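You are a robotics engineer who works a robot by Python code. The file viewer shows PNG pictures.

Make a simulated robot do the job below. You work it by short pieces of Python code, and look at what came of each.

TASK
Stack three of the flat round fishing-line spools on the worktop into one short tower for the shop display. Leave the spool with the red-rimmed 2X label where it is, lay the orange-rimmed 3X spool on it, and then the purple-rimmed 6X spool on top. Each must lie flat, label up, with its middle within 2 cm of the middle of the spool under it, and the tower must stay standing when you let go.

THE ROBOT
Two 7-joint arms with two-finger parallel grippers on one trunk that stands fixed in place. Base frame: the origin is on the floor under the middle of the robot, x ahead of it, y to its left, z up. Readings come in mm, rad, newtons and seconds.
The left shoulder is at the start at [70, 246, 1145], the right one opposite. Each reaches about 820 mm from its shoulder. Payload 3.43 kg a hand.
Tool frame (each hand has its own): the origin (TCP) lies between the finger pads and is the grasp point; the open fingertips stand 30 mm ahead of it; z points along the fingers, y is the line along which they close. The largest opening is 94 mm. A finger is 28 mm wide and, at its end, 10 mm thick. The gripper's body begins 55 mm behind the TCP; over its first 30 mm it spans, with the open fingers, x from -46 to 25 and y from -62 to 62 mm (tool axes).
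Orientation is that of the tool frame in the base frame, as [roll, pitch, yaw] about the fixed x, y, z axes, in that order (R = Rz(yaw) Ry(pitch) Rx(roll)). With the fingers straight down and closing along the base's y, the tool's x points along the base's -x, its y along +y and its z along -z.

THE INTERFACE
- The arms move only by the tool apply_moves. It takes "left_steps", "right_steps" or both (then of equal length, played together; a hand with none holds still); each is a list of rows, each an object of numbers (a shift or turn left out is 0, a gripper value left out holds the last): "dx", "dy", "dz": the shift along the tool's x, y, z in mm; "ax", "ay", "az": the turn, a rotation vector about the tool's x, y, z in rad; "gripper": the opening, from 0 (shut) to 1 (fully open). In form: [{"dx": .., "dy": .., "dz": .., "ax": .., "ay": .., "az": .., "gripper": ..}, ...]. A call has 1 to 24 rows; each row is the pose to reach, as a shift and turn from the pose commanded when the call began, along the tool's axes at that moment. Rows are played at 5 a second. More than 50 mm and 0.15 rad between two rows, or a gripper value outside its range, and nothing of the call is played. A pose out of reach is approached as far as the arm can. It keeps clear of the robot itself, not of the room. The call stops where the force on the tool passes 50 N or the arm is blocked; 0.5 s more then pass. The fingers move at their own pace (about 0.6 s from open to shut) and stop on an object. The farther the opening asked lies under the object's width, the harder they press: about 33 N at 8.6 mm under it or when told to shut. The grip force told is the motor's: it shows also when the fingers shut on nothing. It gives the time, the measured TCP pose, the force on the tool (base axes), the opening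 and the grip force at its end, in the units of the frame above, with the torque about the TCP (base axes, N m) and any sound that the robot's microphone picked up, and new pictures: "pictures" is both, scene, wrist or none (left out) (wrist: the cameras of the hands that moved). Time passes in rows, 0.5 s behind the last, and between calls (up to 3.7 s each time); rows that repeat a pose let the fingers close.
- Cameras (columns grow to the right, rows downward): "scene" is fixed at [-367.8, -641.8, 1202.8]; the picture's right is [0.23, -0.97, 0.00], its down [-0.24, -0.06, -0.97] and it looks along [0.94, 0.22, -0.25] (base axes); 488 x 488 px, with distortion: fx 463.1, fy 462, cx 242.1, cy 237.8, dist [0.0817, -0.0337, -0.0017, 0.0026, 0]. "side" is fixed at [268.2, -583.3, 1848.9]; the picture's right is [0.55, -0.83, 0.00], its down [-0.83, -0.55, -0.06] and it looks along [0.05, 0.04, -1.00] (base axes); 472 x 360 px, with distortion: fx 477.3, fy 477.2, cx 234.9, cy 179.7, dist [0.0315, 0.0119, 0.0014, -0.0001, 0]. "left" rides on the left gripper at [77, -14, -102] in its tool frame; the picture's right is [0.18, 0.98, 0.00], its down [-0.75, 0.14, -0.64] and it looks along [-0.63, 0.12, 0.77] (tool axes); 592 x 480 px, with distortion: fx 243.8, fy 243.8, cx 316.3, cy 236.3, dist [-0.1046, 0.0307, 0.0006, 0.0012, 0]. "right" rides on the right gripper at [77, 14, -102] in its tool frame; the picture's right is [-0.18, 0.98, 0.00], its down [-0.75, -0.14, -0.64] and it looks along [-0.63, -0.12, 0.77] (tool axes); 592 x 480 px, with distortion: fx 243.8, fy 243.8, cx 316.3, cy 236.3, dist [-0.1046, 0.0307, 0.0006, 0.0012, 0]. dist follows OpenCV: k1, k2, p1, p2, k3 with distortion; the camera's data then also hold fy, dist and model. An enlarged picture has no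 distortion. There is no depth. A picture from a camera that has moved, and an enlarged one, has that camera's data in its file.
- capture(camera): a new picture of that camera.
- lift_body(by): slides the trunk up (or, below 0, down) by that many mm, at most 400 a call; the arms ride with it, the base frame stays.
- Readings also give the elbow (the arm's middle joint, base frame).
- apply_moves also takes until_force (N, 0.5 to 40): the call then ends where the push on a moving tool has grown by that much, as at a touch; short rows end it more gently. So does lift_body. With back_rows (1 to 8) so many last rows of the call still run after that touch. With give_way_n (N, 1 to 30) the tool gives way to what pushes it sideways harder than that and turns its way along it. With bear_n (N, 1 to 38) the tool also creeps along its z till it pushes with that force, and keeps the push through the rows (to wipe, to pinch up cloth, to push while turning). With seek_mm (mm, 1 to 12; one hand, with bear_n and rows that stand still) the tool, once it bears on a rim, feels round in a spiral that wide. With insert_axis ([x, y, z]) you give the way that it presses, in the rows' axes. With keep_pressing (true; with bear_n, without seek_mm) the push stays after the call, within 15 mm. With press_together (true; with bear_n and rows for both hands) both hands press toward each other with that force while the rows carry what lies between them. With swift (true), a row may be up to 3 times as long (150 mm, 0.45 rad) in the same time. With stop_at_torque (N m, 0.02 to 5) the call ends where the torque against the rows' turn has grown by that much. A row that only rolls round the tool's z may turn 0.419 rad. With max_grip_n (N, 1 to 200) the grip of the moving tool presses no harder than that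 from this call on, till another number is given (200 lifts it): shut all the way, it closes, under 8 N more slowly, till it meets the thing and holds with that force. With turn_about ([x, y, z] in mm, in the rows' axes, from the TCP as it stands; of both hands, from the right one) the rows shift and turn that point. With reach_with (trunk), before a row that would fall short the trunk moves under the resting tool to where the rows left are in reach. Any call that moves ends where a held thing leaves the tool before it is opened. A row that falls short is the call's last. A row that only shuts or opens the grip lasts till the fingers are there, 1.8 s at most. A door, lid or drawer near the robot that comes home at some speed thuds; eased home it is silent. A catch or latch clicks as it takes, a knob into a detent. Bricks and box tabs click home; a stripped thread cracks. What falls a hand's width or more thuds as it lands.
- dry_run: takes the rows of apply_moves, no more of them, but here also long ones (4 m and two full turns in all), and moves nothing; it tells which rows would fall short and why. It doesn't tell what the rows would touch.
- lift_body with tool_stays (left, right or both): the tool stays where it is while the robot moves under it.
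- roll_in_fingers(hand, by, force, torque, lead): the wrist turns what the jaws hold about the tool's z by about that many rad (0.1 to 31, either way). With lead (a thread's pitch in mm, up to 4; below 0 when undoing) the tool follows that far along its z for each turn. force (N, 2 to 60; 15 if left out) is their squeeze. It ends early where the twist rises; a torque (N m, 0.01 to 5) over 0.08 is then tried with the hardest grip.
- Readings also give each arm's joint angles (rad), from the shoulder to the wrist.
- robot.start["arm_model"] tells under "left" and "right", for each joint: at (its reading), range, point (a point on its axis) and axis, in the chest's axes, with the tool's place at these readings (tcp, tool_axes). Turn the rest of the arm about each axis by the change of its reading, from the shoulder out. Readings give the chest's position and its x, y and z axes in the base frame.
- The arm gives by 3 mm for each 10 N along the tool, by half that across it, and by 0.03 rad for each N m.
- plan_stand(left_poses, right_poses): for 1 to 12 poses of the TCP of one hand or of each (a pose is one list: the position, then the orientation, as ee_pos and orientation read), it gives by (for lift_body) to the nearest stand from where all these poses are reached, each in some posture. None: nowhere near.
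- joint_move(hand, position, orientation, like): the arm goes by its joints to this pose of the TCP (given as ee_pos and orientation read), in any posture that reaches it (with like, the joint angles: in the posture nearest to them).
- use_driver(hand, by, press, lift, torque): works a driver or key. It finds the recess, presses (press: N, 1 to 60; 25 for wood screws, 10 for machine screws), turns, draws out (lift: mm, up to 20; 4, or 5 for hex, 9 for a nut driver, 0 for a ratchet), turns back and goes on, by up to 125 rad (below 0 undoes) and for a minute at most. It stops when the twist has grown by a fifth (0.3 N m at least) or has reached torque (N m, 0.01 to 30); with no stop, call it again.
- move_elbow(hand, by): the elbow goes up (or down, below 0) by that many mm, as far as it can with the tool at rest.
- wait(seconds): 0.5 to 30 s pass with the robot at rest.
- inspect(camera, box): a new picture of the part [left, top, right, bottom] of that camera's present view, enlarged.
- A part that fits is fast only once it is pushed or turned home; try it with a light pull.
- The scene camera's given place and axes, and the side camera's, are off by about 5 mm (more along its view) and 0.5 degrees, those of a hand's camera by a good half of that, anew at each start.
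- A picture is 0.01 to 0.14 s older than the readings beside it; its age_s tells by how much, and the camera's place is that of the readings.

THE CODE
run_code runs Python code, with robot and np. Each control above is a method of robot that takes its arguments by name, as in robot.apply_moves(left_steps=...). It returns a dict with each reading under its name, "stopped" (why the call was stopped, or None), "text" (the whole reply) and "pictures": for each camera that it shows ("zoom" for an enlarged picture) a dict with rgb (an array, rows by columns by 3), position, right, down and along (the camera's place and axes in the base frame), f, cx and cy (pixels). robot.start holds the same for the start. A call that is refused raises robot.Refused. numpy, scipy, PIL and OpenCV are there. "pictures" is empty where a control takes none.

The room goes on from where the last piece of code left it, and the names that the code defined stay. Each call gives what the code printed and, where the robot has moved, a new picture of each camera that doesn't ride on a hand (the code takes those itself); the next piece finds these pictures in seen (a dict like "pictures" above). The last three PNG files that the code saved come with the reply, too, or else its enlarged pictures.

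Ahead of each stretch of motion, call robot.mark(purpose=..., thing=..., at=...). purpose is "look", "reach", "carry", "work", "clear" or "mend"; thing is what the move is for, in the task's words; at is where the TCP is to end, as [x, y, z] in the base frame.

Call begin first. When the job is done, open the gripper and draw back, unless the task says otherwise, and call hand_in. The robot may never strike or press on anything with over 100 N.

Request:
begin()

```text
The code runs in /workdir/runs/start0.
t: 0.0
left_ee_pos: [496.8, -30.2, 1161.7]
left_orientation: [3.141, 0.0, -3.141]
left_force: [0.1, -0.7, 0.3]
left_torque: [-0.03, -0.02, 0.03]
left_grip_width: 93.9
left_grasp_force: 0.1
left_joint angles: [2.559, -0.12, 0.749, 1.203, 0.215, -1.716, 1.272]
left_elbow: [248.7, 191.7, 1370.2]
right_ee_pos: [364.8, -458.1, 1141.8]
right_orientation: [3.14, 0.002, 3.141]
right_force: [0.2, -0.5, 0.7]
right_torque: [0.03, 0.0, 0.0]
right_grip_width: 94.1
right_grasp_force: 0.1
right_joint angles: [2.96, -0.143, -0.763, 1.915, 0.653, -1.424, -0.428]
right_elbow: [144.0, -224.3, 1426.7]
trunk travel left (down, up): [-725.0, 115.0]
chest position: [0.4, 0.3, 1144.8]
chest axes: [[1.0, 0.0002, -0.0001], [-0.0002, 1.0, 0.0001], [0.0001, -0.0001, 1.0]]
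at 0 s; pictures: scene, side
```

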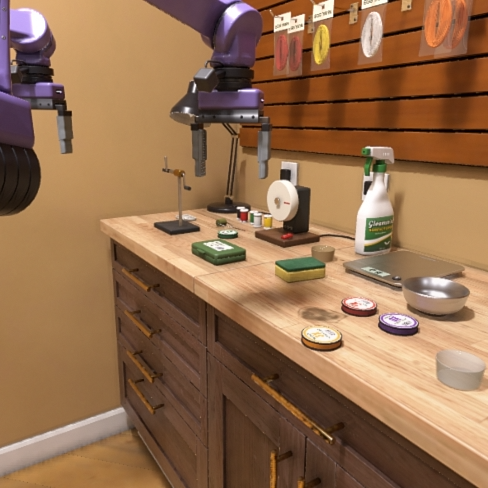

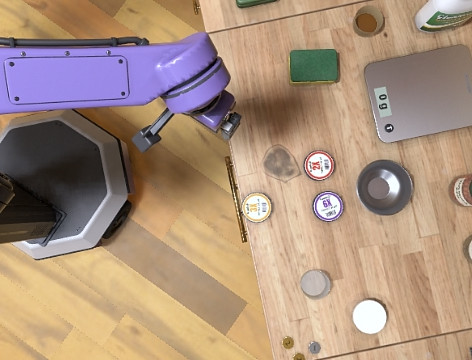

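```python
import numpy as np, cv2
from PIL import Image
print(robot.start.keys())
for k,v in robot.start['pictures'].items():
    print(k,{a:b for a,b in v.items() if a!='rgb'})
z1=robot.inspect(camera='side',box=[230,130,370,240])
z2=robot.inspect(camera='scene',box=[285,275,435,365])
for z in (z1,z2):
    print(z['text'])
    print({a:b for a,b in z['pictures']['zoom'].items() if a!='rgb'})
print(robot.start['arm_model'])
```

```text
dict_keys(['stopped', 'text', 't', 'left_ee_pos', 'left_orientation', 'left_force', 'left_torque', 'left_grip_width', 'left_grasp_force', 'left_joint angles', 'left_elbow', 'right_ee_pos', 'right_orientation', 'right_force', 'right_torque', 'right_grip_width', 'right_grasp_force', 'right_joint angles', 'right_elbow', 'trunk travel left (down, up)', 'chest position', 'chest axes', 'pictures', 'arm_model'])
scene {'position': array([-367.8, -641.8, 1202.8]), 'right': array([ 0.2273, -0.9738,  0.    ]), 'down': array([-0.2423, -0.0566, -0.9686]), 'along': array([ 0.9432,  0.2202, -0.2488]), 'f': 463.1, 'cx': 242.1, 'cy': 237.8, 'fy': 462.0, 'dist': array([ 0.0817, -0.0337, -0.0017,  0.0026,  0.    ]), 'model': 'radial', 'age_s': 0.054}
right {'position': array([ 287.2, -445.1, 1245.3]), 'right': array([1.842e-01, 9.829e-01, 1.000e-04]), 'down': array([ 0.7531, -0.1412,  0.6425]), 'along': array([ 0.6315, -0.1183, -0.7662]), 'f': 243.8, 'cx': 316.3, 'cy': 236.3, 'fy': 243.8, 'dist': array([-0.1046,  0.0307,  0.0006,  0.0012,  0.    ]), 'model': 'radial', 'age_s': 0.022}
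left {'position': array([ 419.4,  -43. , 1263.6]), 'right': array([-0.1858,  0.9826, -0.0019]), 'down': array([0.7522, 0.1435, 0.6432]), 'along': array([ 0.6322,  0.1181, -0.7658]), 'f': 243.8, 'cx': 316.3, 'cy': 236.3, 'fy': 243.8, 'dist': array([-0.1046,  0.0307,  0.0006,  0.0012,  0.    ]), 'model': 'radial', 'age_s': 0.049}
side {'position': array([ 268.2, -583.3, 1848.9]), 'right': array([ 0.5534, -0.8329,  0.    ]), 'down': array([-0.8312, -0.5522, -0.0639]), 'along': array([ 0.0532,  0.0354, -0.998 ]), 'f': 477.3, 'cx': 234.9, 'cy': 179.7, 'fy': 477.2, 'dist': array([ 0.0315,  0.0119,  0.0014, -0.0001,  0.    ]), 'model': 'radial', 'age_s': 0.055}
3.25 times; it has an f, cx and cy of its own
{'position': array([ 268.2, -583.3, 1848.9]), 'right': array([ 0.5534, -0.8329,  0.    ]), 'down': array([-0.8312, -0.5522, -0.0639]), 'along': array([ 0.0532,  0.0354, -0.998 ]), 'f': 1550.8, 'cx': 24.9, 'cy': 161.4, 'age_s': 0.055}
3.31 times; it has an f, cx and cy of its own
{'position': array([-367.8, -641.8, 1202.8]), 'right': array([ 0.2273, -0.9738,  0.    ]), 'down': array([-0.2423, -0.0566, -0.9686]), 'along': array([ 0.9432,  0.2202, -0.2488]), 'f': 1534.6, 'cx': -141.1, 'cy': -27.3, 'age_s': 0.054}
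{'left': {'at': [2.55865, -0.1199, 0.74875, 1.20271, 0.2145, -1.71514, 1.27269], 'range': [[-1.15192, 2.96706], [-0.40143, 2.56563], [-2.56563, 2.56563], [0.03491, 2.51327], [-2.86234, 2.86234], [-2.86234, 2.86234], [-3.00197, 3.00197]], 'point': [[69.9, 177.2, 0.1], [69.9, 246.4, 0.0], [117.3, 236.1, 72.0], [244.9, 191.8, 226.1], [331.6, 123.6, 238.9], [496.6, -29.6, 206.8], [496.7, -29.7, 151.8]], 'axis': [[0.0, -1.0, 0.0001], [-0.8349, 0.0001, 0.5505], [-0.5465, 0.1196, -0.8289], [0.6166, 0.7272, -0.3016], [-0.7254, 0.6736, 0.1412], [-0.8281, -0.2541, 0.4997], [-0.0008, 0.0007, 1.0]], 'slides': [False, False, False, False, False, False, False], 'tcp': [496.8, -29.7, 16.8], 'tool_axes': [[-1.0, -0.0001, -0.0008], [-0.0001, 1.0, -0.0007], [0.0008, -0.0007, -1.0]]}, 'right': {'at': [2.96008, -0.14347, -0.76201, 1.91463, 0.6524, -1.42384, -0.42743], 'range': [[-1.15192, 2.96706], [-0.40143, 2.56563], [-2.56563, 2.56563], [0.03491, 2.51327], [-2.86234, 2.86234], [-2.86234, 2.86234], [-3.00197, 3.00197]], 'point': [[69.9, -176.9, 0.1], [69.9, -246.1, 0.1], [85.4, -233.7, 84.7], [143.2, -225.0, 281.0], [222.5, -301.8, 269.3], [365.0, -459.1, 187.5], [365.0, -459.1, 132.5]], 'axis': [[0.0, -1.0, 0.0001], [0.9836, 0.0, -0.1804], [0.1786, 0.1431, 0.9735], [0.6604, 0.716, -0.2263], [0.6265, -0.6915, -0.3596], [-0.3587, -0.7882, -0.5], [0.0002, -0.0003, -1.0]], 'slides': [False, False, False, False, False, False, False], 'tcp': [365.1, -459.1, -2.5], 'tool_axes': [[-1.0, -0.0003, -0.0002], [-0.0003, 1.0, -0.0003], [0.0002, -0.0003, -1.0]]}}
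at 0 s; pictures: 002_zoom.png, 003_zoom.png
```

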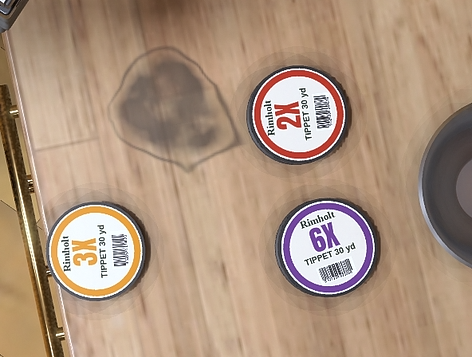

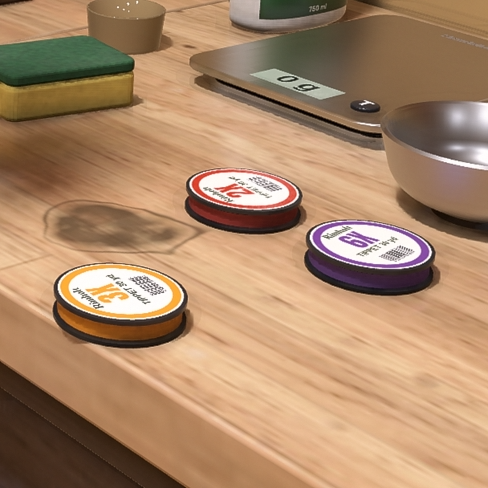

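```python
import os
print(os.getcwd())
def show(name,rgb,s=1):
    im=Image.fromarray(rgb)
    if s!=1: im=im.resize((int(im.width*s),int(im.height*s)),Image.LANCZOS)
    im.save(name)
def ray(p,u,v):
    u=np.atleast_1d(np.asarray(u,float));v=np.atleast_1d(np.asarray(v,float))
    if 'dist' in p and p['dist'] is not None:
        K=np.array([[p['f'],0,p['cx']],[0,p.get('fy',p['f']),p['cy']],[0,0,1]])
        n=cv2.undistortPoints(np.stack([u,v],1).reshape(-1,1,2),K,np.array(p['dist'])).reshape(-1,2)
        x,y=n[:,0],n[:,1]
    else:
        x=(u-p['cx'])/p['f'];y=(v-p['cy'])/p['f']
    d=x[:,None]*p['right']+y[:,None]*p['down']+p['along']
    return d/np.linalg.norm(d,axis=1)[:,None]
def onz(p,u,v,z):
    d=ray(p,u,v);t=(z-p['position'][2])/d[:,2]
    return p['position']+d*t[:,None]
def proj(p,P):
    P=np.atleast_2d(P)-p['position']
    c=np.stack([P@p['right'],P@p['down'],P@p['along']],1)
    if 'dist' in p and p['dist'] is not None:
        K=np.array([[p['f'],0,p['cx']],[0,p.get('fy',p['f']),p['cy']],[0,0,1]])
        return cv2.projectPoints(c.reshape(-1,1,3),np.zeros(3),np.zeros(3),K,np.array(p['dist']))[0].reshape(-1,2)
    return np.stack([c[:,0]/c[:,2]*p['f']+p['cx'],c[:,1]/c[:,2]*p['f']+p['cy']],1)
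def tri(obs):
    A=np.zeros((3,3));b=np.zeros(3)
    for p,u,v in obs:
        d=ray(p,u,v)[0];M=np.eye(3)-np.outer(d,d);A+=M;b+=M@p['position']
    X=np.linalg.solve(A,b)
    return X,[np.linalg.norm(np.cross(X-p['position'],ray(p,u,v)[0])) for p,u,v in obs]
a=z1['pictures']['zoom'];b=z2['pictures']['zoom']
for n,ua,ub in [('2X',(299,114),(244,189)),('3X',(96,250),(121,292)),('6X',(328,245),(371,245))]:
    print(n,tri([(a,*ua),(b,*ub)]))
rp=robot.start['pictures']['right']
show('r0.png',rp['rgb'],1.5)
zr=robot.inspect(camera='right',box=[230,170,470,370])
show('zr.png',zr['pictures']['zoom']['rgb'])
print({a:b for a,b in zr['pictures']['zoom'].items() if a!='rgb'})
```

```text
/workdir/runs/start0
2X (array([ 439.5330519 , -672.08639662,  881.13238265]), [np.float64(3.4377780734264904), np.float64(3.4377780734262875)])
3X (array([ 298.08234205, -614.09190703,  881.07422979]), [np.float64(2.3863263949257685), np.float64(2.3863263949258546)])
6X (array([ 381.01028551, -732.55581535,  880.41323053]), [np.float64(2.6988706689633606), np.float64(2.6988706689633393)])
{'position': array([ 287.2, -445.1, 1245.3]), 'right': array([1.842e-01, 9.829e-01, 1.000e-04]), 'down': array([ 0.7531, -0.1412,  0.6425]), 'along': array([ 0.6315, -0.1183, -0.7662]), 'f': 555.7, 'cx': 212.3, 'cy': 158.2, 'age_s': 0.022}
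at 0 s; pictures: r0.png, zr.png
```

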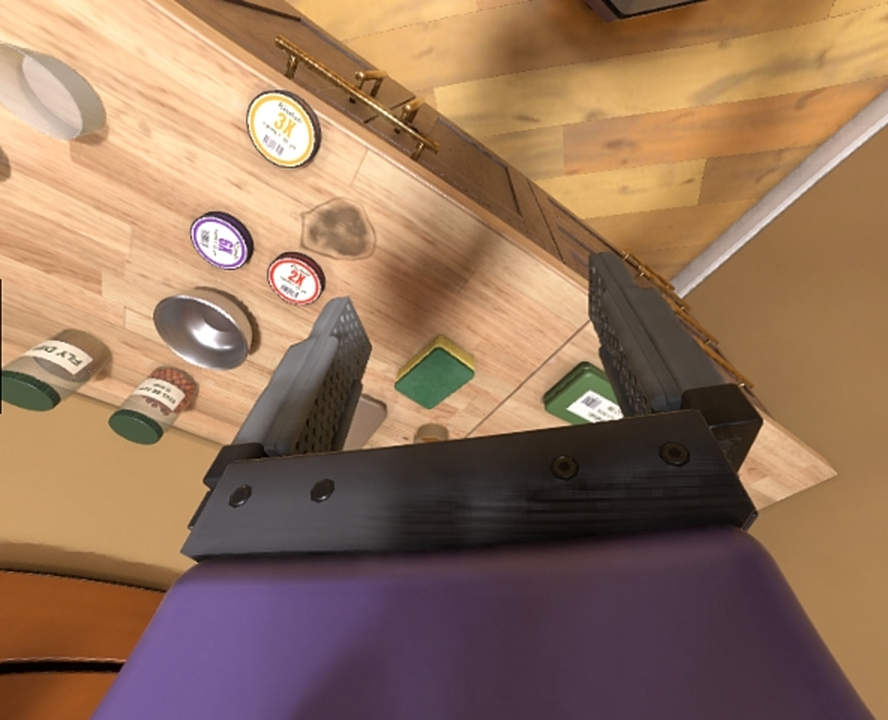

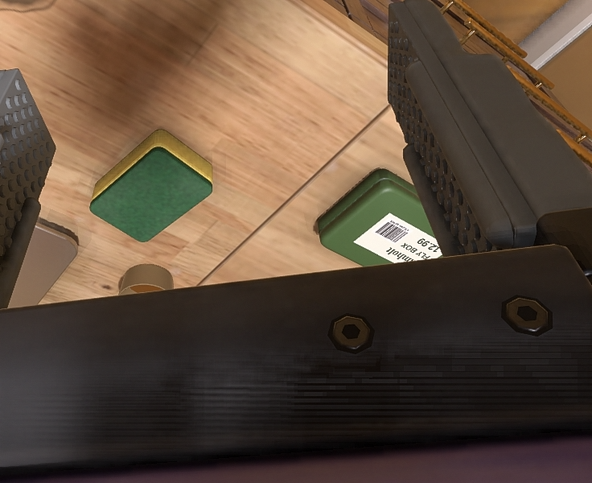

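```python
zr=robot.inspect(camera='right',box=[110,45,250,215])
c=zr['pictures']['zoom']
print({a:b for a,b in c.items() if a!='rgb'},c['rgb'].shape)
show('zr.png',c['rgb'],2)
show('za.png',a['rgb'],2)
show('zb.png',b['rgb'],2)
```

```text
{'position': array([ 287.2, -445.1, 1245.3]), 'right': array([1.842e-01, 9.829e-01, 1.000e-04]), 'down': array([ 0.7531, -0.1412,  0.6425]), 'along': array([ 0.6315, -0.1183, -0.7662]), 'f': 620.9, 'cx': 671.2, 'cy': 537.4, 'age_s': 0.022} (483, 592, 3)
at 0 s; pictures: zr.png, za.png, zb.png
```

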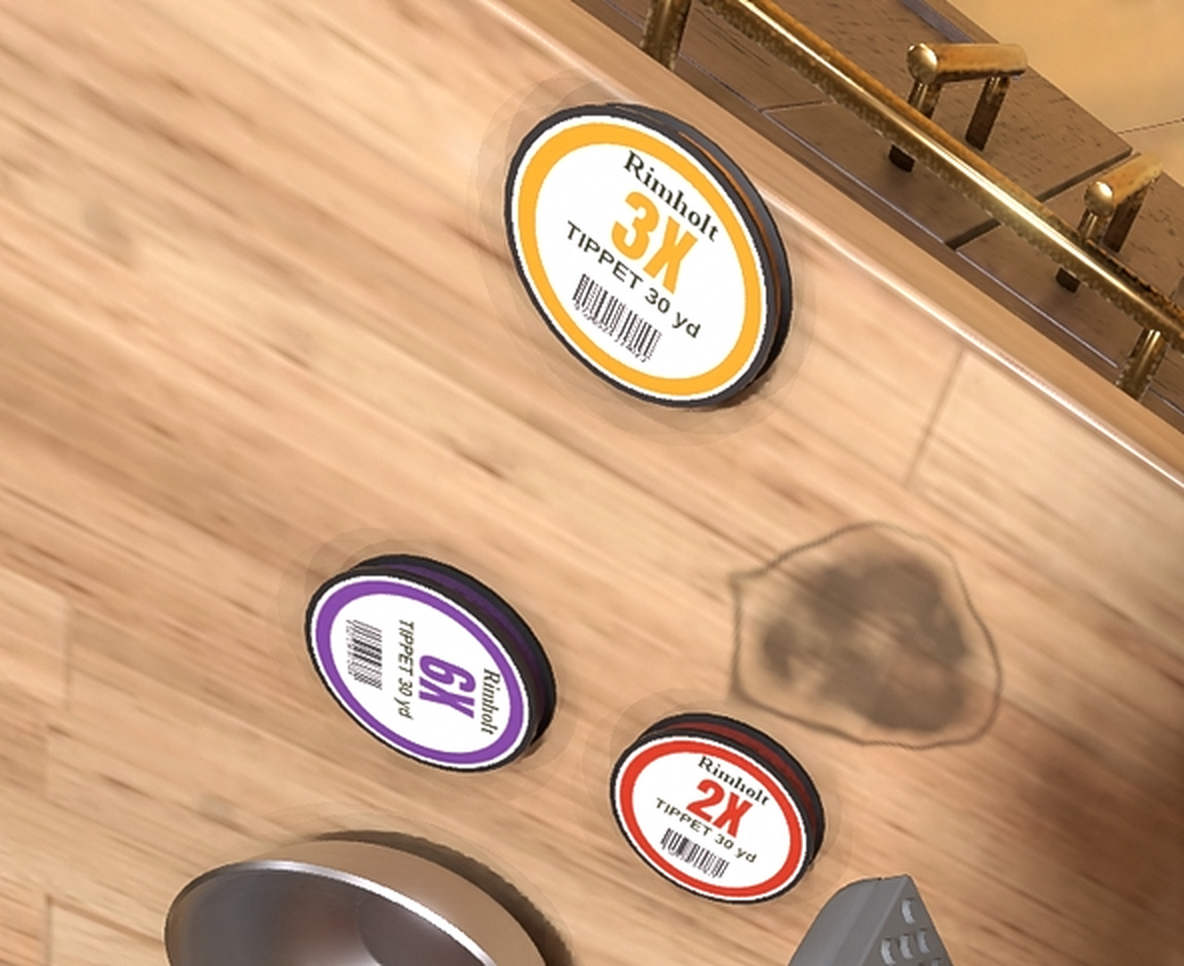

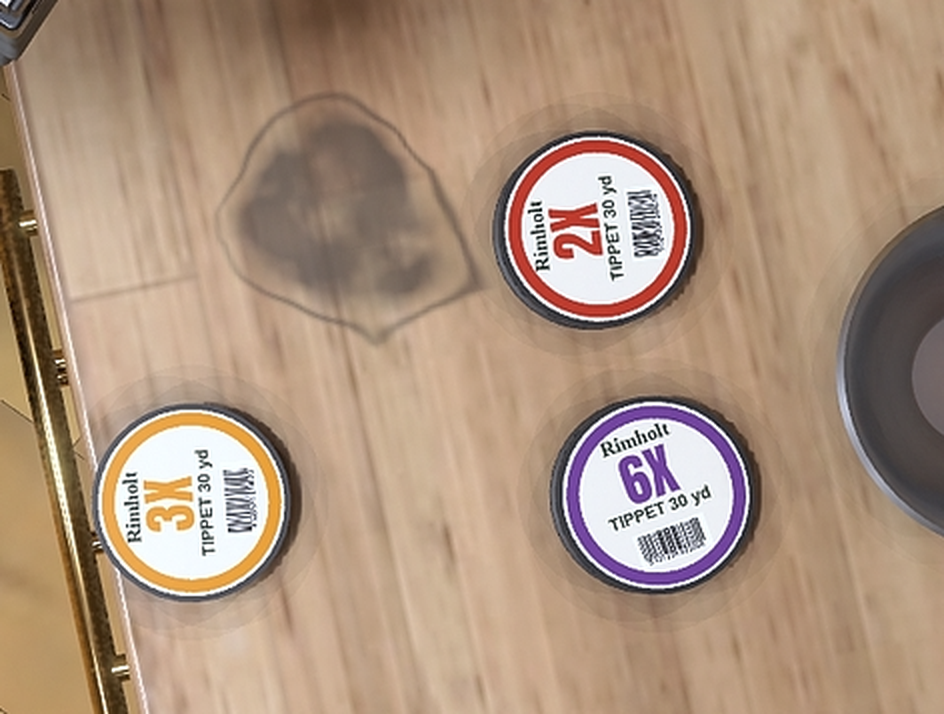

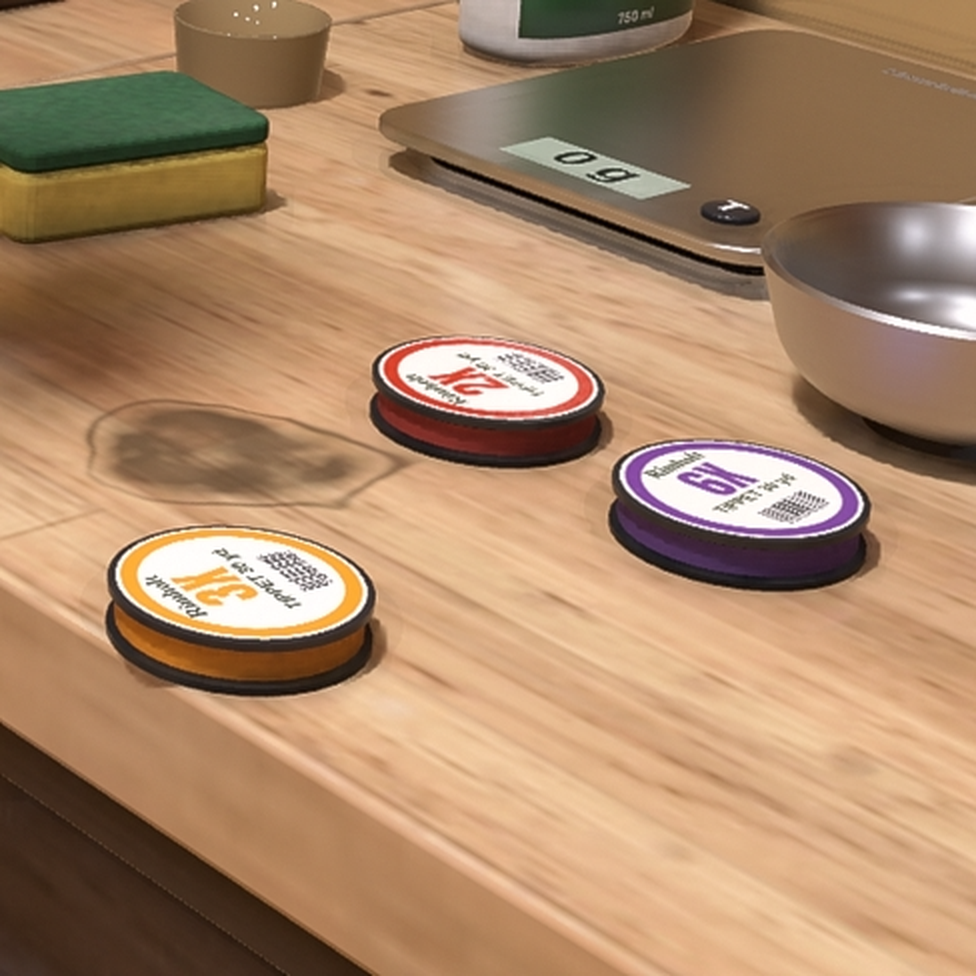

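```python
from scipy.optimize import least_squares
from scipy.spatial.transform import Rotation as Rot
def ringpts(p,name,near,rad):
    hsv=cv2.cvtColor(p['rgb'],cv2.COLOR_RGB2HSV).astype(int)
    H,S,V=hsv[...,0],hsv[...,1],hsv[...,2]
    # white thin ring + label = bright, low saturation, or saturated bright rim colour
    if name=='2X': m=((H<7)|(H>172))&(S>130)&(V>140)
    if name=='3X': m=(H>=13)&(H<28)&(S>140)&(V>190)
    if name=='6X': m=(H>125)&(H<155)&(S>90)&(V>110)
    yy,xx=np.mgrid[:m.shape[0],:m.shape[1]]
    m&=((xx-near[0])**2+(yy-near[1])**2<rad**2)
    m=cv2.morphologyEx(m.astype(np.uint8),cv2.MORPH_CLOSE,np.ones((3,3),np.uint8))
    cs,_=cv2.findContours(m,cv2.RETR_EXTERNAL,cv2.CHAIN_APPROX_NONE)
    cc=max(cs,key=lambda q:cv2.contourArea(cv2.convexHull(q)))
    return cv2.convexHull(cc).reshape(-1,2).astype(float)
near={'a':{'2X':(299,114),'3X':(96,250),'6X':(328,245)},'b':{'2X':(244,189),'3X':(121,292),'6X':(371,245)},'c':{'2X':(356,408),'3X':(320,129),'6X':(210,335)}}
cams={'a':a,'b':b,'c':c}
pts={(k,n):ringpts(cams[k],n,near[k][n],90) for k in cams for n in near[k]}
def fitc(P):
    A=np.c_[2*P[:,:2],np.ones(len(P))];s=np.linalg.lstsq(A,(P[:,:2]**2).sum(1),rcond=None)[0]
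    r=np.sqrt(s[2]+s[0]**2+s[1]**2);return s[:2],r,np.std(np.linalg.norm(P[:,:2]-s[:2],axis=1))
for z in (875,881,887):
  for (k,n),q in pts.items():
    cc,r,e=fitc(onz(cams[k],q[:,0],q[:,1],z));print(z,k,n,cc.round(1),round(r,1),round(e,2),len(q))
names=['2X','3X','6X']
def adj(p,x):
    R=Rot.from_rotvec(x[3:6]).as_matrix();q=dict(p)
    q['position']=p['position']+x[:3]
    for k in('right','down','along'):q[k]=R@p[k]
    return q
def res(x):
    o=[]
    for i,k in enumerate('abc'):
        e=x[8+6*i:14+6*i];p=adj(cams[k],e)
        s=1 if k!='c' else .6
        o+=list(e[:3]/(3.5*s))+list(e[3:]/(0.006*s))
        for j,n in enumerate(names):
            q=pts[k,n];P=onz(p,q[:,0],q[:,1],x[6])
            o+=list((np.linalg.norm(P[:,:2]-x[2*j:2*j+2],axis=1)-x[7])/1.0)
    return np.array(o)
x0=np.r_[439,-672,298,-614,381,-732,881,27,np.zeros(18)]
s=least_squares(res,x0,x_scale='jac');print(s.x.round(3))
cov=np.linalg.inv(s.jac.T@s.jac);print(np.sqrt(np.diag(cov))[:8].round(2))
A_,B_,C_=[adj(cams[k],s.x[8+6*i:14+6*i]) for i,k in enumerate('abc')]
```

```text
875 a 2X [ 440.6 -675.7] 27.9 0.08 35
875 a 3X [ 297.9 -616.6] 27.7 0.05 43
875 a 6X [ 380.3 -736.7] 27.9 0.05 45
875 b 2X [ 455.4 -668.6] 27.5 0.41 31
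875 b 3X [ 312.3 -610.5] 27.9 0.21 38
875 b 6X [ 394.6 -730.8] 27.6 0.3 38
875 c 2X [ 445.8 -688.2] 28.6 0.07 44
875 c 3X [ 298.8 -626.9] 28.6 0.05 52
875 c 6X [ 383.5 -750.5] 28.5 0.07 47
881 a 2X [ 439.5 -675.1] 27.7 0.08 35
881 a 3X [ 297.7 -616.4] 27.5 0.05 43
881 a 6X [ 379.6 -735.7] 27.7 0.05 45
881 b 2X [ 440.4 -668.1] 27.0 0.4 31
881 b 3X [ 299.9 -611.1] 27.3 0.21 38
881 b 6X [ 380.6 -729.2] 27.1 0.3 38
881 c 2X [ 443.2 -684.3] 28.1 0.06 44
881 c 3X [ 298.6 -623.9] 28.1 0.05 52
881 c 6X [ 381.9 -745.6] 28.0 0.07 47
887 a 2X [ 438.5 -674.6] 27.5 0.08 35
887 a 3X [ 297.5 -616.2] 27.4 0.05 43
887 a 6X [ 378.9 -734.8] 27.6 0.05 45
887 b 2X [ 425.3 -667.6] 26.5 0.39 31
887 b 3X [ 287.4 -611.7] 26.8 0.21 38
887 b 6X [ 366.7 -727.6] 26.6 0.29 38
887 c 2X [ 440.6 -680.3] 27.7 0.06 44
887 c 3X [ 298.4 -621. ] 27.7 0.05 52
887 c 6X [ 380.3 -740.6] 27.6 0.07 47
[ 4.38853e+02 -6.76931e+02  2.97834e+02 -6.18766e+02  3.79245e+02
 -7.37054e+02  8.88993e+02  2.73400e+01  8.80000e-02 -1.14200e+00
 -1.80000e-02 -2.00000e-03 -0.00000e+00  1.00000e-03  4.25000e-01
 -3.72000e-01  3.04500e+00 -5.00000e-03 -5.00000e-03 -8.00000e-03
 -1.85000e-01  5.45000e-01 -1.08900e+00  0.00000e+00  2.00000e-03
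  2.00000e-03]
[2.6  2.25 2.19 2.04 2.45 2.34 2.83 0.14]
at 0 s; pictures: none, as the robot has not moved
```

```python
cen={n:s.x[2*j:2*j+2].copy() for j,n in enumerate(names)};ztop=s.x[6]
def overlay(p,circs,name,sc=2):
    im=cv2.resize(p['rgb'],None,fx=sc,fy=sc,interpolation=cv2.INTER_CUBIC).copy()
    t=np.linspace(0,2*np.pi,72,endpoint=False)
    for (x,y,z,r,col) in circs:
        q=(proj(p,np.c_[x+r*np.cos(t),y+r*np.sin(t),np.full(72,z)])+.5)*sc-.5
        for u,v in q: cv2.circle(im,(int(round(u)),int(round(v))),1,col,-1)
    Image.fromarray(im).save(name)
circs=[]
for n in names:
    circs+=[(*cen[n],ztop,31,(0,255,0)),(*cen[n],ztop-14,31,(0,255,255))]
overlay(B_,circs,'ob.png');overlay(C_,circs,'oc.png')
side=adj(robot.start['pictures']['side'],s.x[8:14]);scene=adj(robot.start['pictures']['scene'],s.x[14:20])
print('bowl',tri([(side,384.5,187),(scene,436,287)]))
print(onz(side,[357,412,384,384],[187,187,160,214],915))
def Rof(o): return Rot.from_euler('xyz',o).as_matrix()
Rd=Rof([np.pi,0,np.pi])
def rows_for(p0,R0,P,Rs=None,G=None):
    rows=[]
    for i,p in enumerate(P):
        d=R0.T@(np.array(p)-p0);R=Rd if Rs is None else Rs[i]
        w=Rot.from_matrix(R0.T@R).as_rotvec()
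        r=dict(dx=float(d[0]),dy=float(d[1]),dz=float(d[2]),ax=float(w[0]),ay=float(w[1]),az=float(w[2]))
        if G is not None and G[i] is not None: r['gripper']=float(G[i])
        rows.append(r)
    return rows
p0=np.array(robot.start['right_ee_pos']);R0=Rof(robot.start['right_orientation'])
print(robot.dry_run(right_steps=rows_for(p0,R0,[[298,-619,970],[298,-619,905],[298,-619,960],[439,-677,960],[439,-677,919],[439,-677,970],[379,-737,970],[379,-737,905],[379,-737,960],[439,-677,960],[439,-677,933],[420,-640,1060]]))['text'])
```

```text
bowl (array([ 467.19987362, -803.6519309 ,  920.8091716 ]), [np.float64(1.1586083775623282), np.float64(1.158608377562004)])
[[ 438.84953766 -759.34575036  915.        ]
 [ 498.12469854 -848.16182764  915.        ]
 [ 512.71485601 -774.56187131  915.        ]
 [ 423.58956583 -831.22200378  915.        ]]
every row is in reach
at 0 s; pictures: scene, side, ob.png, oc.png
```

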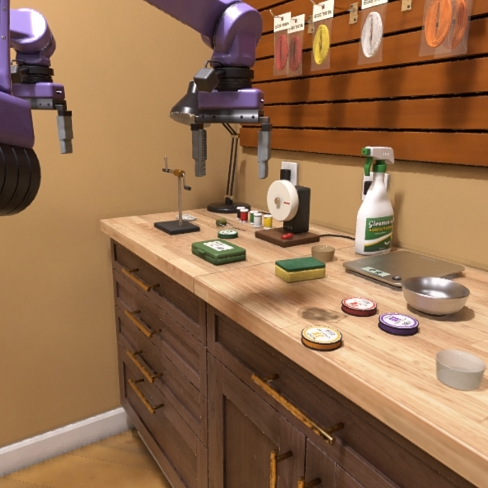

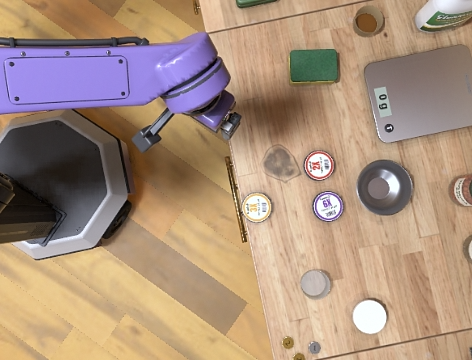

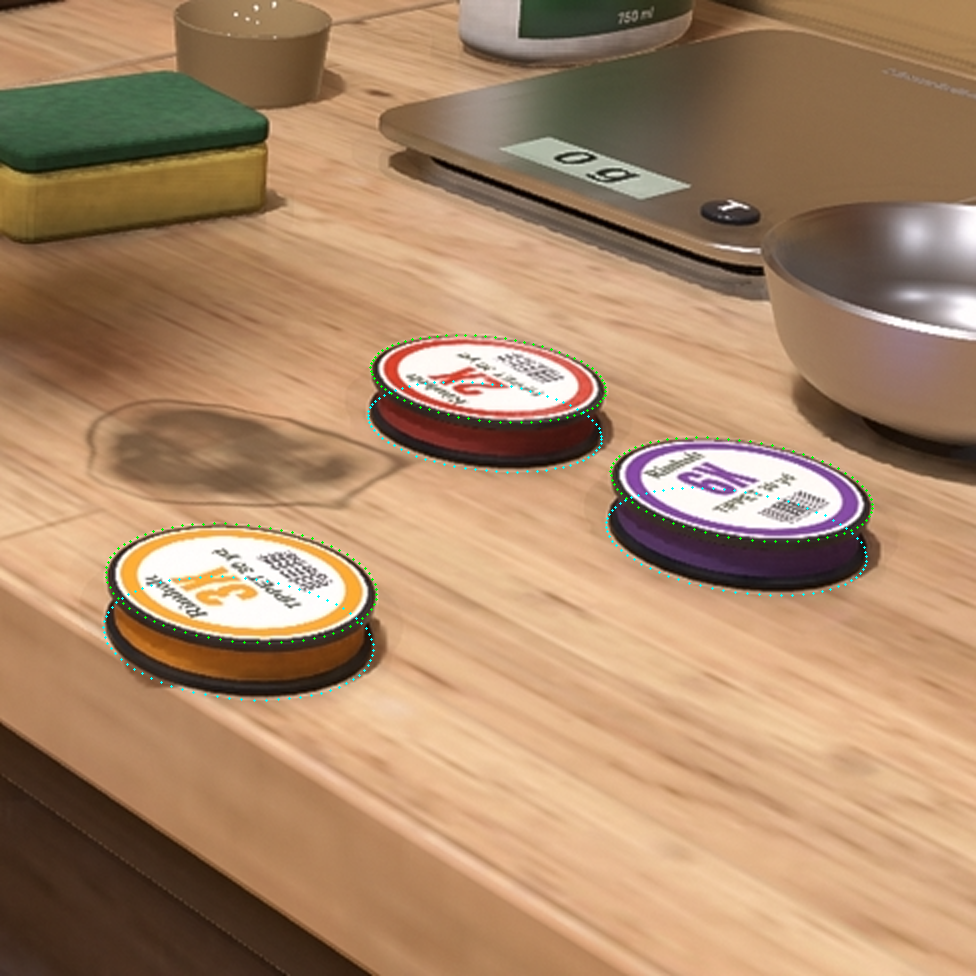

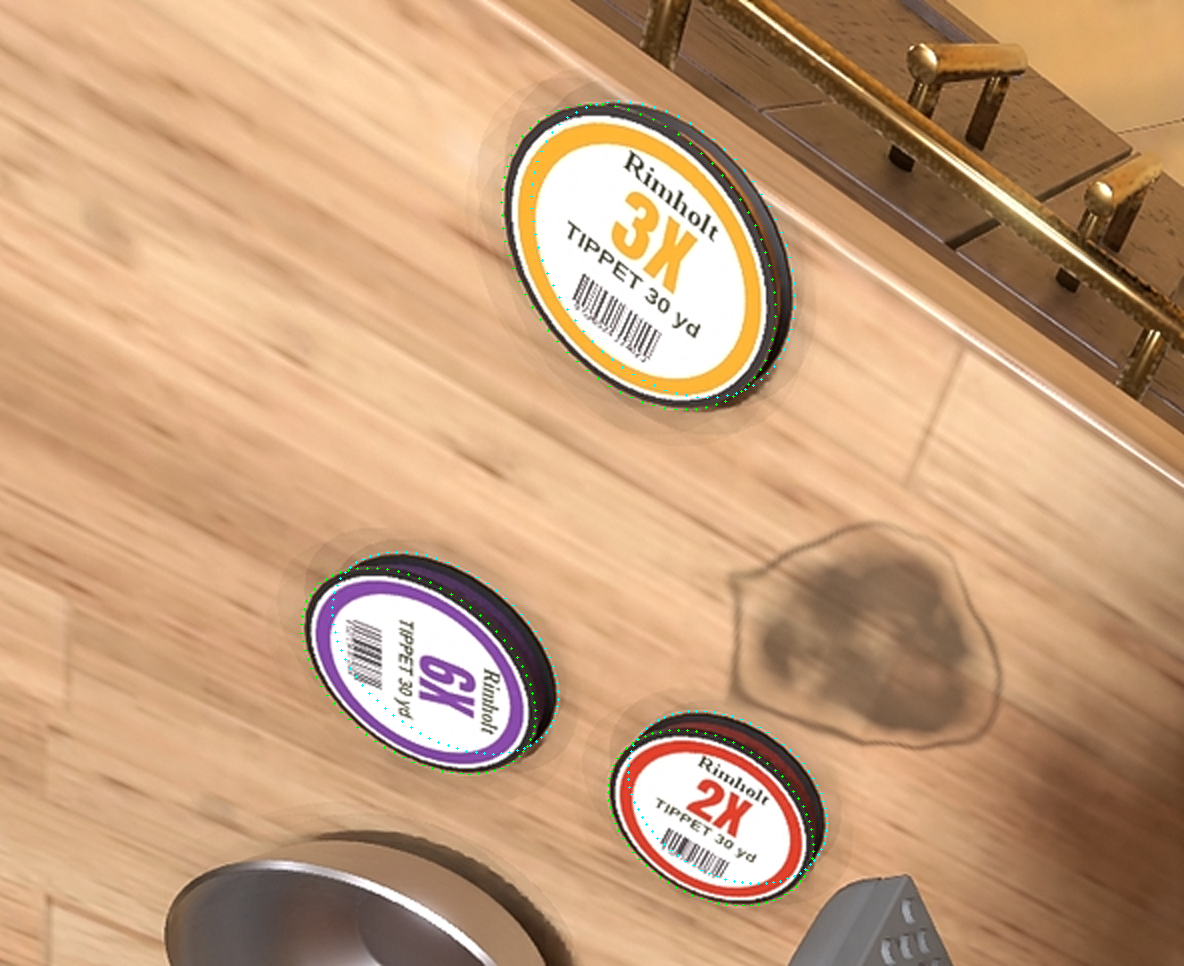

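```python
from scipy.interpolate import CubicSpline
def bez(ctrl,n):
    ctrl=np.array(ctrl,float)
    t=np.linspace(0,1,400)
    from math import comb
    m=len(ctrl)-1
    C=sum(comb(m,i)*((1-t)**(m-i)*t**i)[:,None]*ctrl[i] for i in range(m+1))
    L=np.r_[0,np.cumsum(np.linalg.norm(np.diff(C,axis=0),axis=1))]
    u=np.arange(1,n+1)/n;sN=(0.5-0.5*np.cos(np.pi*u))*L[-1]
    return np.stack([np.interp(sN,L,C[:,k]) for k in range(3)],1)
cmd=dict(p=p0.copy(),R=R0.copy())
def go(P,G=None,**kw):
    r=robot.apply_moves(right_steps=rows_for(cmd['p'],cmd['R'],P,None,G),**kw)
    if r['stopped'] is None: cmd['p']=np.array(P[-1],float);cmd['R']=Rd.copy()
    else: cmd['p']=np.array(r['right_ee_pos']);cmd['R']=Rof(r['right_orientation'])
    print('stopped:',r['stopped'],'| t',r['t'],'pos',r['right_ee_pos'],'ori',r['right_orientation'],'F',r['right_force'],'w',r['right_grip_width'],'gf',r['right_grasp_force'])
    return r
tgt=np.array([*cen['3X'],950.])
robot.mark(purpose='reach',thing='orange-rimmed 3X spool',at=[float(tgt[0]),float(tgt[1]),907.])
P=bez([p0,[tgt[0]+10,tgt[1]+25,1075],[tgt[0],tgt[1],1020],tgt],11)
r1=go(P,G=np.linspace(1,0.88,12)[1:],pictures='wrist')
print(r1['text'])
w1=r1['pictures']['right'];show('w1.png',w1['rgb'],1.7)
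```

```text
stopped: None | t 3.1 pos [297.2, -620.3, 949.9] ori [3.14, 0.001, -3.141] F [0.4, 0.6, 0.5] w 83.0 gf 0.0
t: 3.1
left_ee_pos: [496.9, -30.4, 1161.6]
left_orientation: [3.141, 0.0, -3.141]
left_force: [-0.1, 0.6, 0.7]
left_torque: [0.03, 0.0, -0.01]
left_grip_width: 93.9
left_grasp_force: 0.1
left_joint angles: [2.557, -0.12, 0.749, 1.203, 0.215, -1.714, 1.272]
left_elbow: [246.0, 190.0, 1370.5]
right_ee_pos: [297.2, -620.3, 949.9]
right_orientation: [3.14, 0.001, -3.141]
right_force: [0.4, 0.6, 0.5]
right_torque: [0.03, 0.0, -0.04]
right_grip_width: 83.0
right_grasp_force: 0.0
right_joint angles: [2.555, 0.36, -1.011, 1.791, 0.696, -0.927, -1.103]
right_elbow: [231.1, -370.5, 1354.0]
right joints allow a turn about the tool's z of: [4.363, -2.443]
trunk travel left (down, up): [-725.0, 115.0]
chest position: [0.4, 0.3, 1145.2]
chest axes: [[1.0, 0.0, -0.0001], [0.0, 1.0, 0.0002], [0.0001, -0.0002, 1.0]]
at 3 s; pictures: scene, side, w1.png
```

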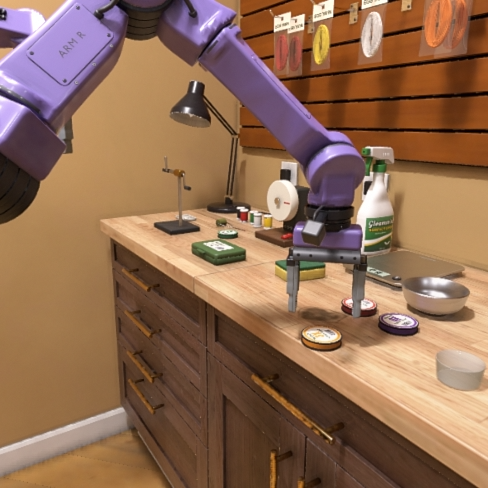

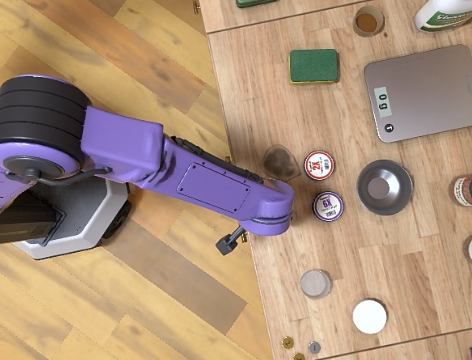

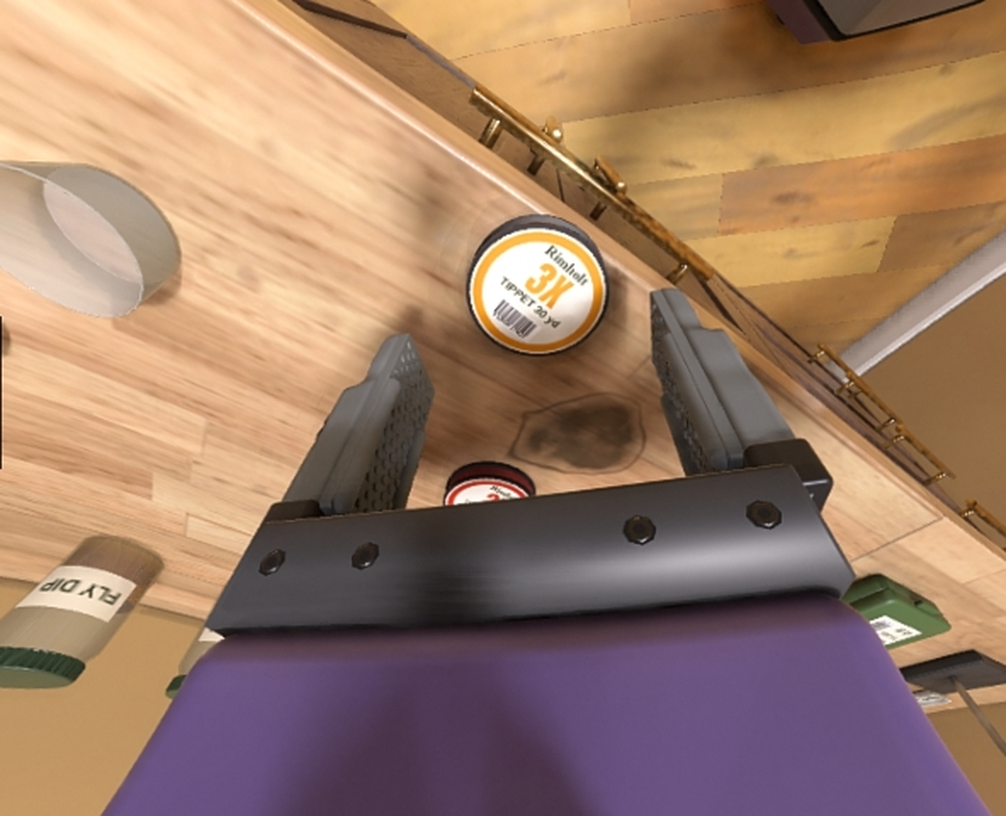

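```python
d=robot.inspect(camera='right',box=[220,110,410,240])['pictures']['zoom']
e=robot.inspect(camera='scene',box=[275,265,385,365])['pictures']['zoom']
print({a:b for a,b in d.items() if a!='rgb'})
print({a:b for a,b in e.items() if a!='rgb'})
tcp=np.array(r1['right_ee_pos']);Rt=Rof(r1['right_orientation'])
def overpts(p,Ps,name,sc=2):
    im=cv2.resize(p['rgb'],None,fx=sc,fy=sc,interpolation=cv2.INTER_CUBIC).copy()
    q=(proj(p,Ps)+.5)*sc-.5
    for u,v in q: cv2.circle(im,(int(round(u)),int(round(v))),2,(0,255,0),-1)
    Image.fromarray(im).save(name);return q
tips=np.array([[x,sg*y,30] for sg in(-1,1) for y in (41.5,51.5) for x in(-14,0,14)])
print(overpts(d,tcp+tips@Rt.T,'od.png').round())
print(overpts(adj(e,s.x[14:20]),tcp+tips@Rt.T,'oe.png').round())
u=proj(d,[*cen['3X'],ztop])[0]
q=ringpts(d,'3X',u,150)
for z in (883,886,889,892): print(z,fitc(onz(d,q[:,0],q[:,1],z)))
```

```text
{'position': array([ 219.9, -606.6, 1053.1]), 'right': array([ 1.830e-01,  9.831e-01, -3.000e-04]), 'down': array([ 0.7544, -0.1402,  0.6413]), 'along': array([ 0.6304, -0.1176, -0.7673]), 'f': 727.5, 'cx': 300.7, 'cy': 432.7, 'age_s': 0.046}
{'position': array([-367.8, -641.8, 1202.8]), 'right': array([ 0.2273, -0.9738,  0.    ]), 'down': array([-0.2423, -0.0566, -0.9686]), 'along': array([ 0.9432,  0.2202, -0.2488]), 'f': 2075.4, 'cx': -146.3, 'cy': -101.0, 'age_s': 0.078}
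[[ 274.  789.]
 [ 232.  687.]
 [ 185.  573.]
 [ 191.  802.]
 [ 145.  701.]
 [  93.  589.]
 [1012.  676.]
 [1012.  561.]
 [1011.  431.]
 [1108.  662.]
 [1113.  544.]
 [1118.  412.]]
[[682. 482.]
 [682. 515.]
 [682. 550.]
 [742. 488.]
 [743. 521.]
 [745. 556.]
 [195. 437.]
 [186. 468.]
 [177. 501.]
 [138. 432.]
 [128. 463.]
 [118. 495.]]
883 (array([ 299.38720193, -621.73773564]), np.float64(28.230583513037004), np.float64(0.5767121849206257))
886 (array([ 297.98531125, -621.47075618]), np.float64(27.7326896239111), np.float64(0.5665408941812153))
889 (array([ 296.58342056, -621.20377671]), np.float64(27.23479573478735), np.float64(0.5563696034417661))
892 (array([ 295.18152987, -620.93679725]), np.float64(26.73690184566696), np.float64(0.5461983127023451))
at 3 s; pictures: od.png, oe.png
```

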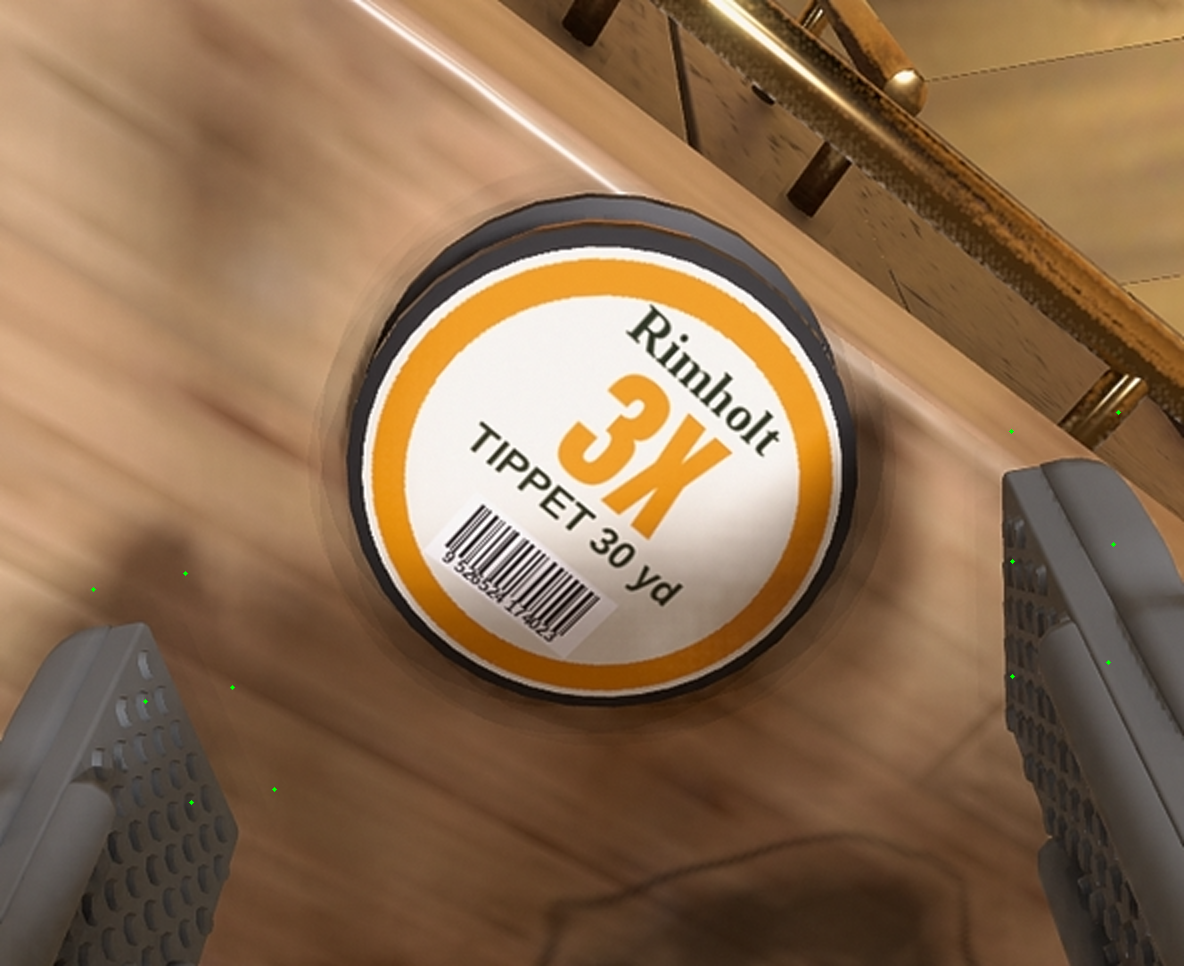

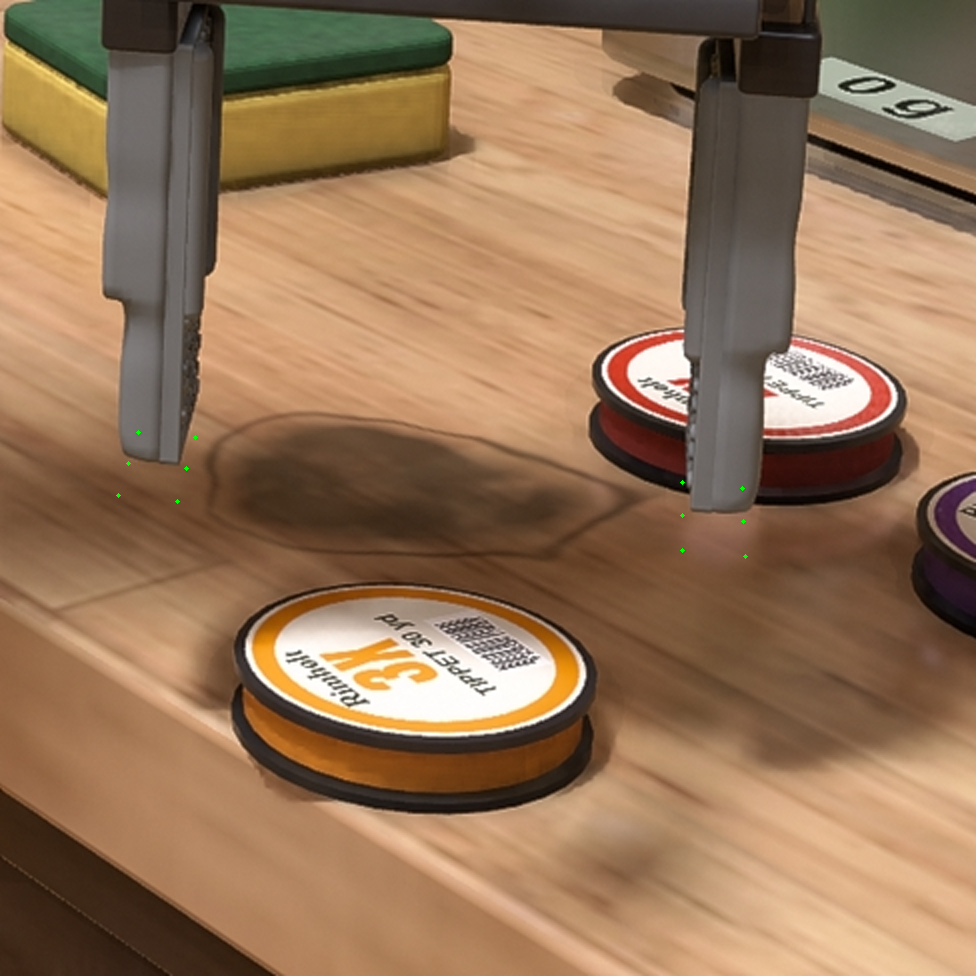

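```python
def ringpts2(p,name,near,rad):
    hsv=cv2.cvtColor(p['rgb'],cv2.COLOR_RGB2HSV).astype(int)
    H,S,V=hsv[...,0],hsv[...,1],hsv[...,2]
    if name=='2X': m=((H<7)|(H>172))&(S>150)&(V>90)
    if name=='3X': m=(H>=12)&(H<28)&(S>175)&(V>125)
    if name=='6X': m=(H>125)&(H<160)&(S>90)&(V>80)
    yy,xx=np.mgrid[:m.shape[0],:m.shape[1]]
    m&=((xx-near[0])**2+(yy-near[1])**2<rad**2)
    cs,_=cv2.findContours(m.astype(np.uint8),cv2.RETR_EXTERNAL,cv2.CHAIN_APPROX_NONE)
    cc=max(cs,key=lambda q:cv2.contourArea(cv2.convexHull(q)))
    return cv2.convexHull(cc).reshape(-1,2).astype(float)
qd=ringpts2(d,'3X',u,125)
for z in (883,886,889): print(z,fitc(onz(d,qd[:,0],qd[:,1],z)))
tipd=np.array([[145,623],[238,835],[1003,473],[1007,720]])/2
tipe=np.array([[178,463],[692,512]])/2
def res2(x,Lp):
    o=[]
    E=[x[8+6*i:14+6*i] for i in range(3)]
    for i,k in enumerate('abc'):
        ee=E[i];p=adj(cams[k],ee);sg=1 if k!='c' else .6
        o+=list(ee[:3]/(3.5*sg))+list(ee[3:]/(0.006*sg))
        for j,n in enumerate(names):
            q=pts[k,n];P=onz(p,q[:,0],q[:,1],x[6])
            o+=list((np.linalg.norm(P[:,:2]-x[2*j:2*j+2],axis=1)-x[7])/1.5)
    p=adj(d,E[2]);P=onz(p,qd[:,0],qd[:,1],x[6])
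    o+=list((np.linalg.norm(P[:,:2]-x[2:4],axis=1)-x[7])/1.0)
    L,hw,hx=x[26:29]
    T=np.array([[hx,-hw,L],[-hx,-hw,L],[hx,hw,L],[-hx,hw,L]])@Rt.T+tcp
    o+=list((proj(p,T)-tipd).ravel()/2)
    o+=list((proj(adj(e,E[1]),T[[2,0]])-tipe).ravel()/1.5)
    o+=[(L-30)/Lp,(hw-41.5)/1.5,(hx-14)/1.5]
    return np.array(o)
for Lp in (0.3,10):
    s2=least_squares(res2,np.r_[s.x,30,41.5,14],args=(Lp,),x_scale='jac')
    np.set_printoptions(suppress=True)
    print(Lp,round(s2.cost,1),s2.x.round(3));print(np.sqrt(np.diag(np.linalg.inv(s2.jac.T@s2.jac)))[[0,1,2,3,6,26]].round(2))
```

```text
883 (array([ 300.16112386, -621.57330085]), np.float64(28.59463018582135), np.float64(0.15785719387256444))
886 (array([ 298.74558376, -621.30922147]), np.float64(28.090315720471366), np.float64(0.15507311637922422))
889 (array([ 297.33004365, -621.04514209]), np.float64(27.586001255107877), np.float64(0.1522890388858833))
0.3 13.3 [ 437.229 -676.667  295.537 -618.294  377.343 -737.163  883.31    27.529
   -0.516   -0.723   -0.199   -0.001    0.002    0.001   -4.919   -0.507
   -0.724   -0.005   -0.004   -0.008   -1.223    2.867   -4.849   -0.001
    0.005    0.001   29.894   42.512   13.934]
[0.69 0.52 0.48 0.25 0.62 0.3 ]
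10 10.8 [ 437.139 -676.547  295.679 -618.309  377.344 -736.918  887.374   27.463
   -0.644   -0.623    1.258   -0.002    0.001    0.001   -3.151   -0.35
    1.976   -0.005   -0.005   -0.008   -0.72     2.891   -1.349   -0.002
    0.005    0.      25.755   42.318   13.879]
[0.69 0.52 0.48 0.24 1.92 1.88]
at 3 s; pictures: none, as the robot has not moved
```

```python
s2=least_squares(res2,np.r_[s.x,30,41.5,14],args=(0.3,),x_scale='jac')
cen={n:s2.x[2*j:2*j+2].copy() for j,n in enumerate(names)};ztop=s2.x[6]
Eside,Escene,Ehand=[s2.x[8+6*i:14+6*i] for i in range(3)]
g=np.array([296.1,-617.4,901.3])
robot.mark(purpose='reach',thing='orange-rimmed 3X spool',at=[295.6,-618.3,901.3])
P=[[*(cmd['p'][:2]*.5+g[:2]*.5),938],[*g[:2],924],[*g[:2],912],[*g[:2],905],g]
r2=go(P,until_force=4,pictures='wrist')
e2=robot.inspect(camera='scene',box=[280,295,365,365])['pictures']['zoom']
show('e2.png',e2['rgb'],2);show('w2.png',r2['pictures']['right']['rgb'],1.7)
```

```text
stopped: None | t 5.7 pos [296.8, -619.6, 900.9] ori [3.14, 0.001, -3.141] F [-0.7, 0.5, -0.2] w 83.0 gf 0.1
at 6 s; pictures: scene, side, e2.png, w2.png
```

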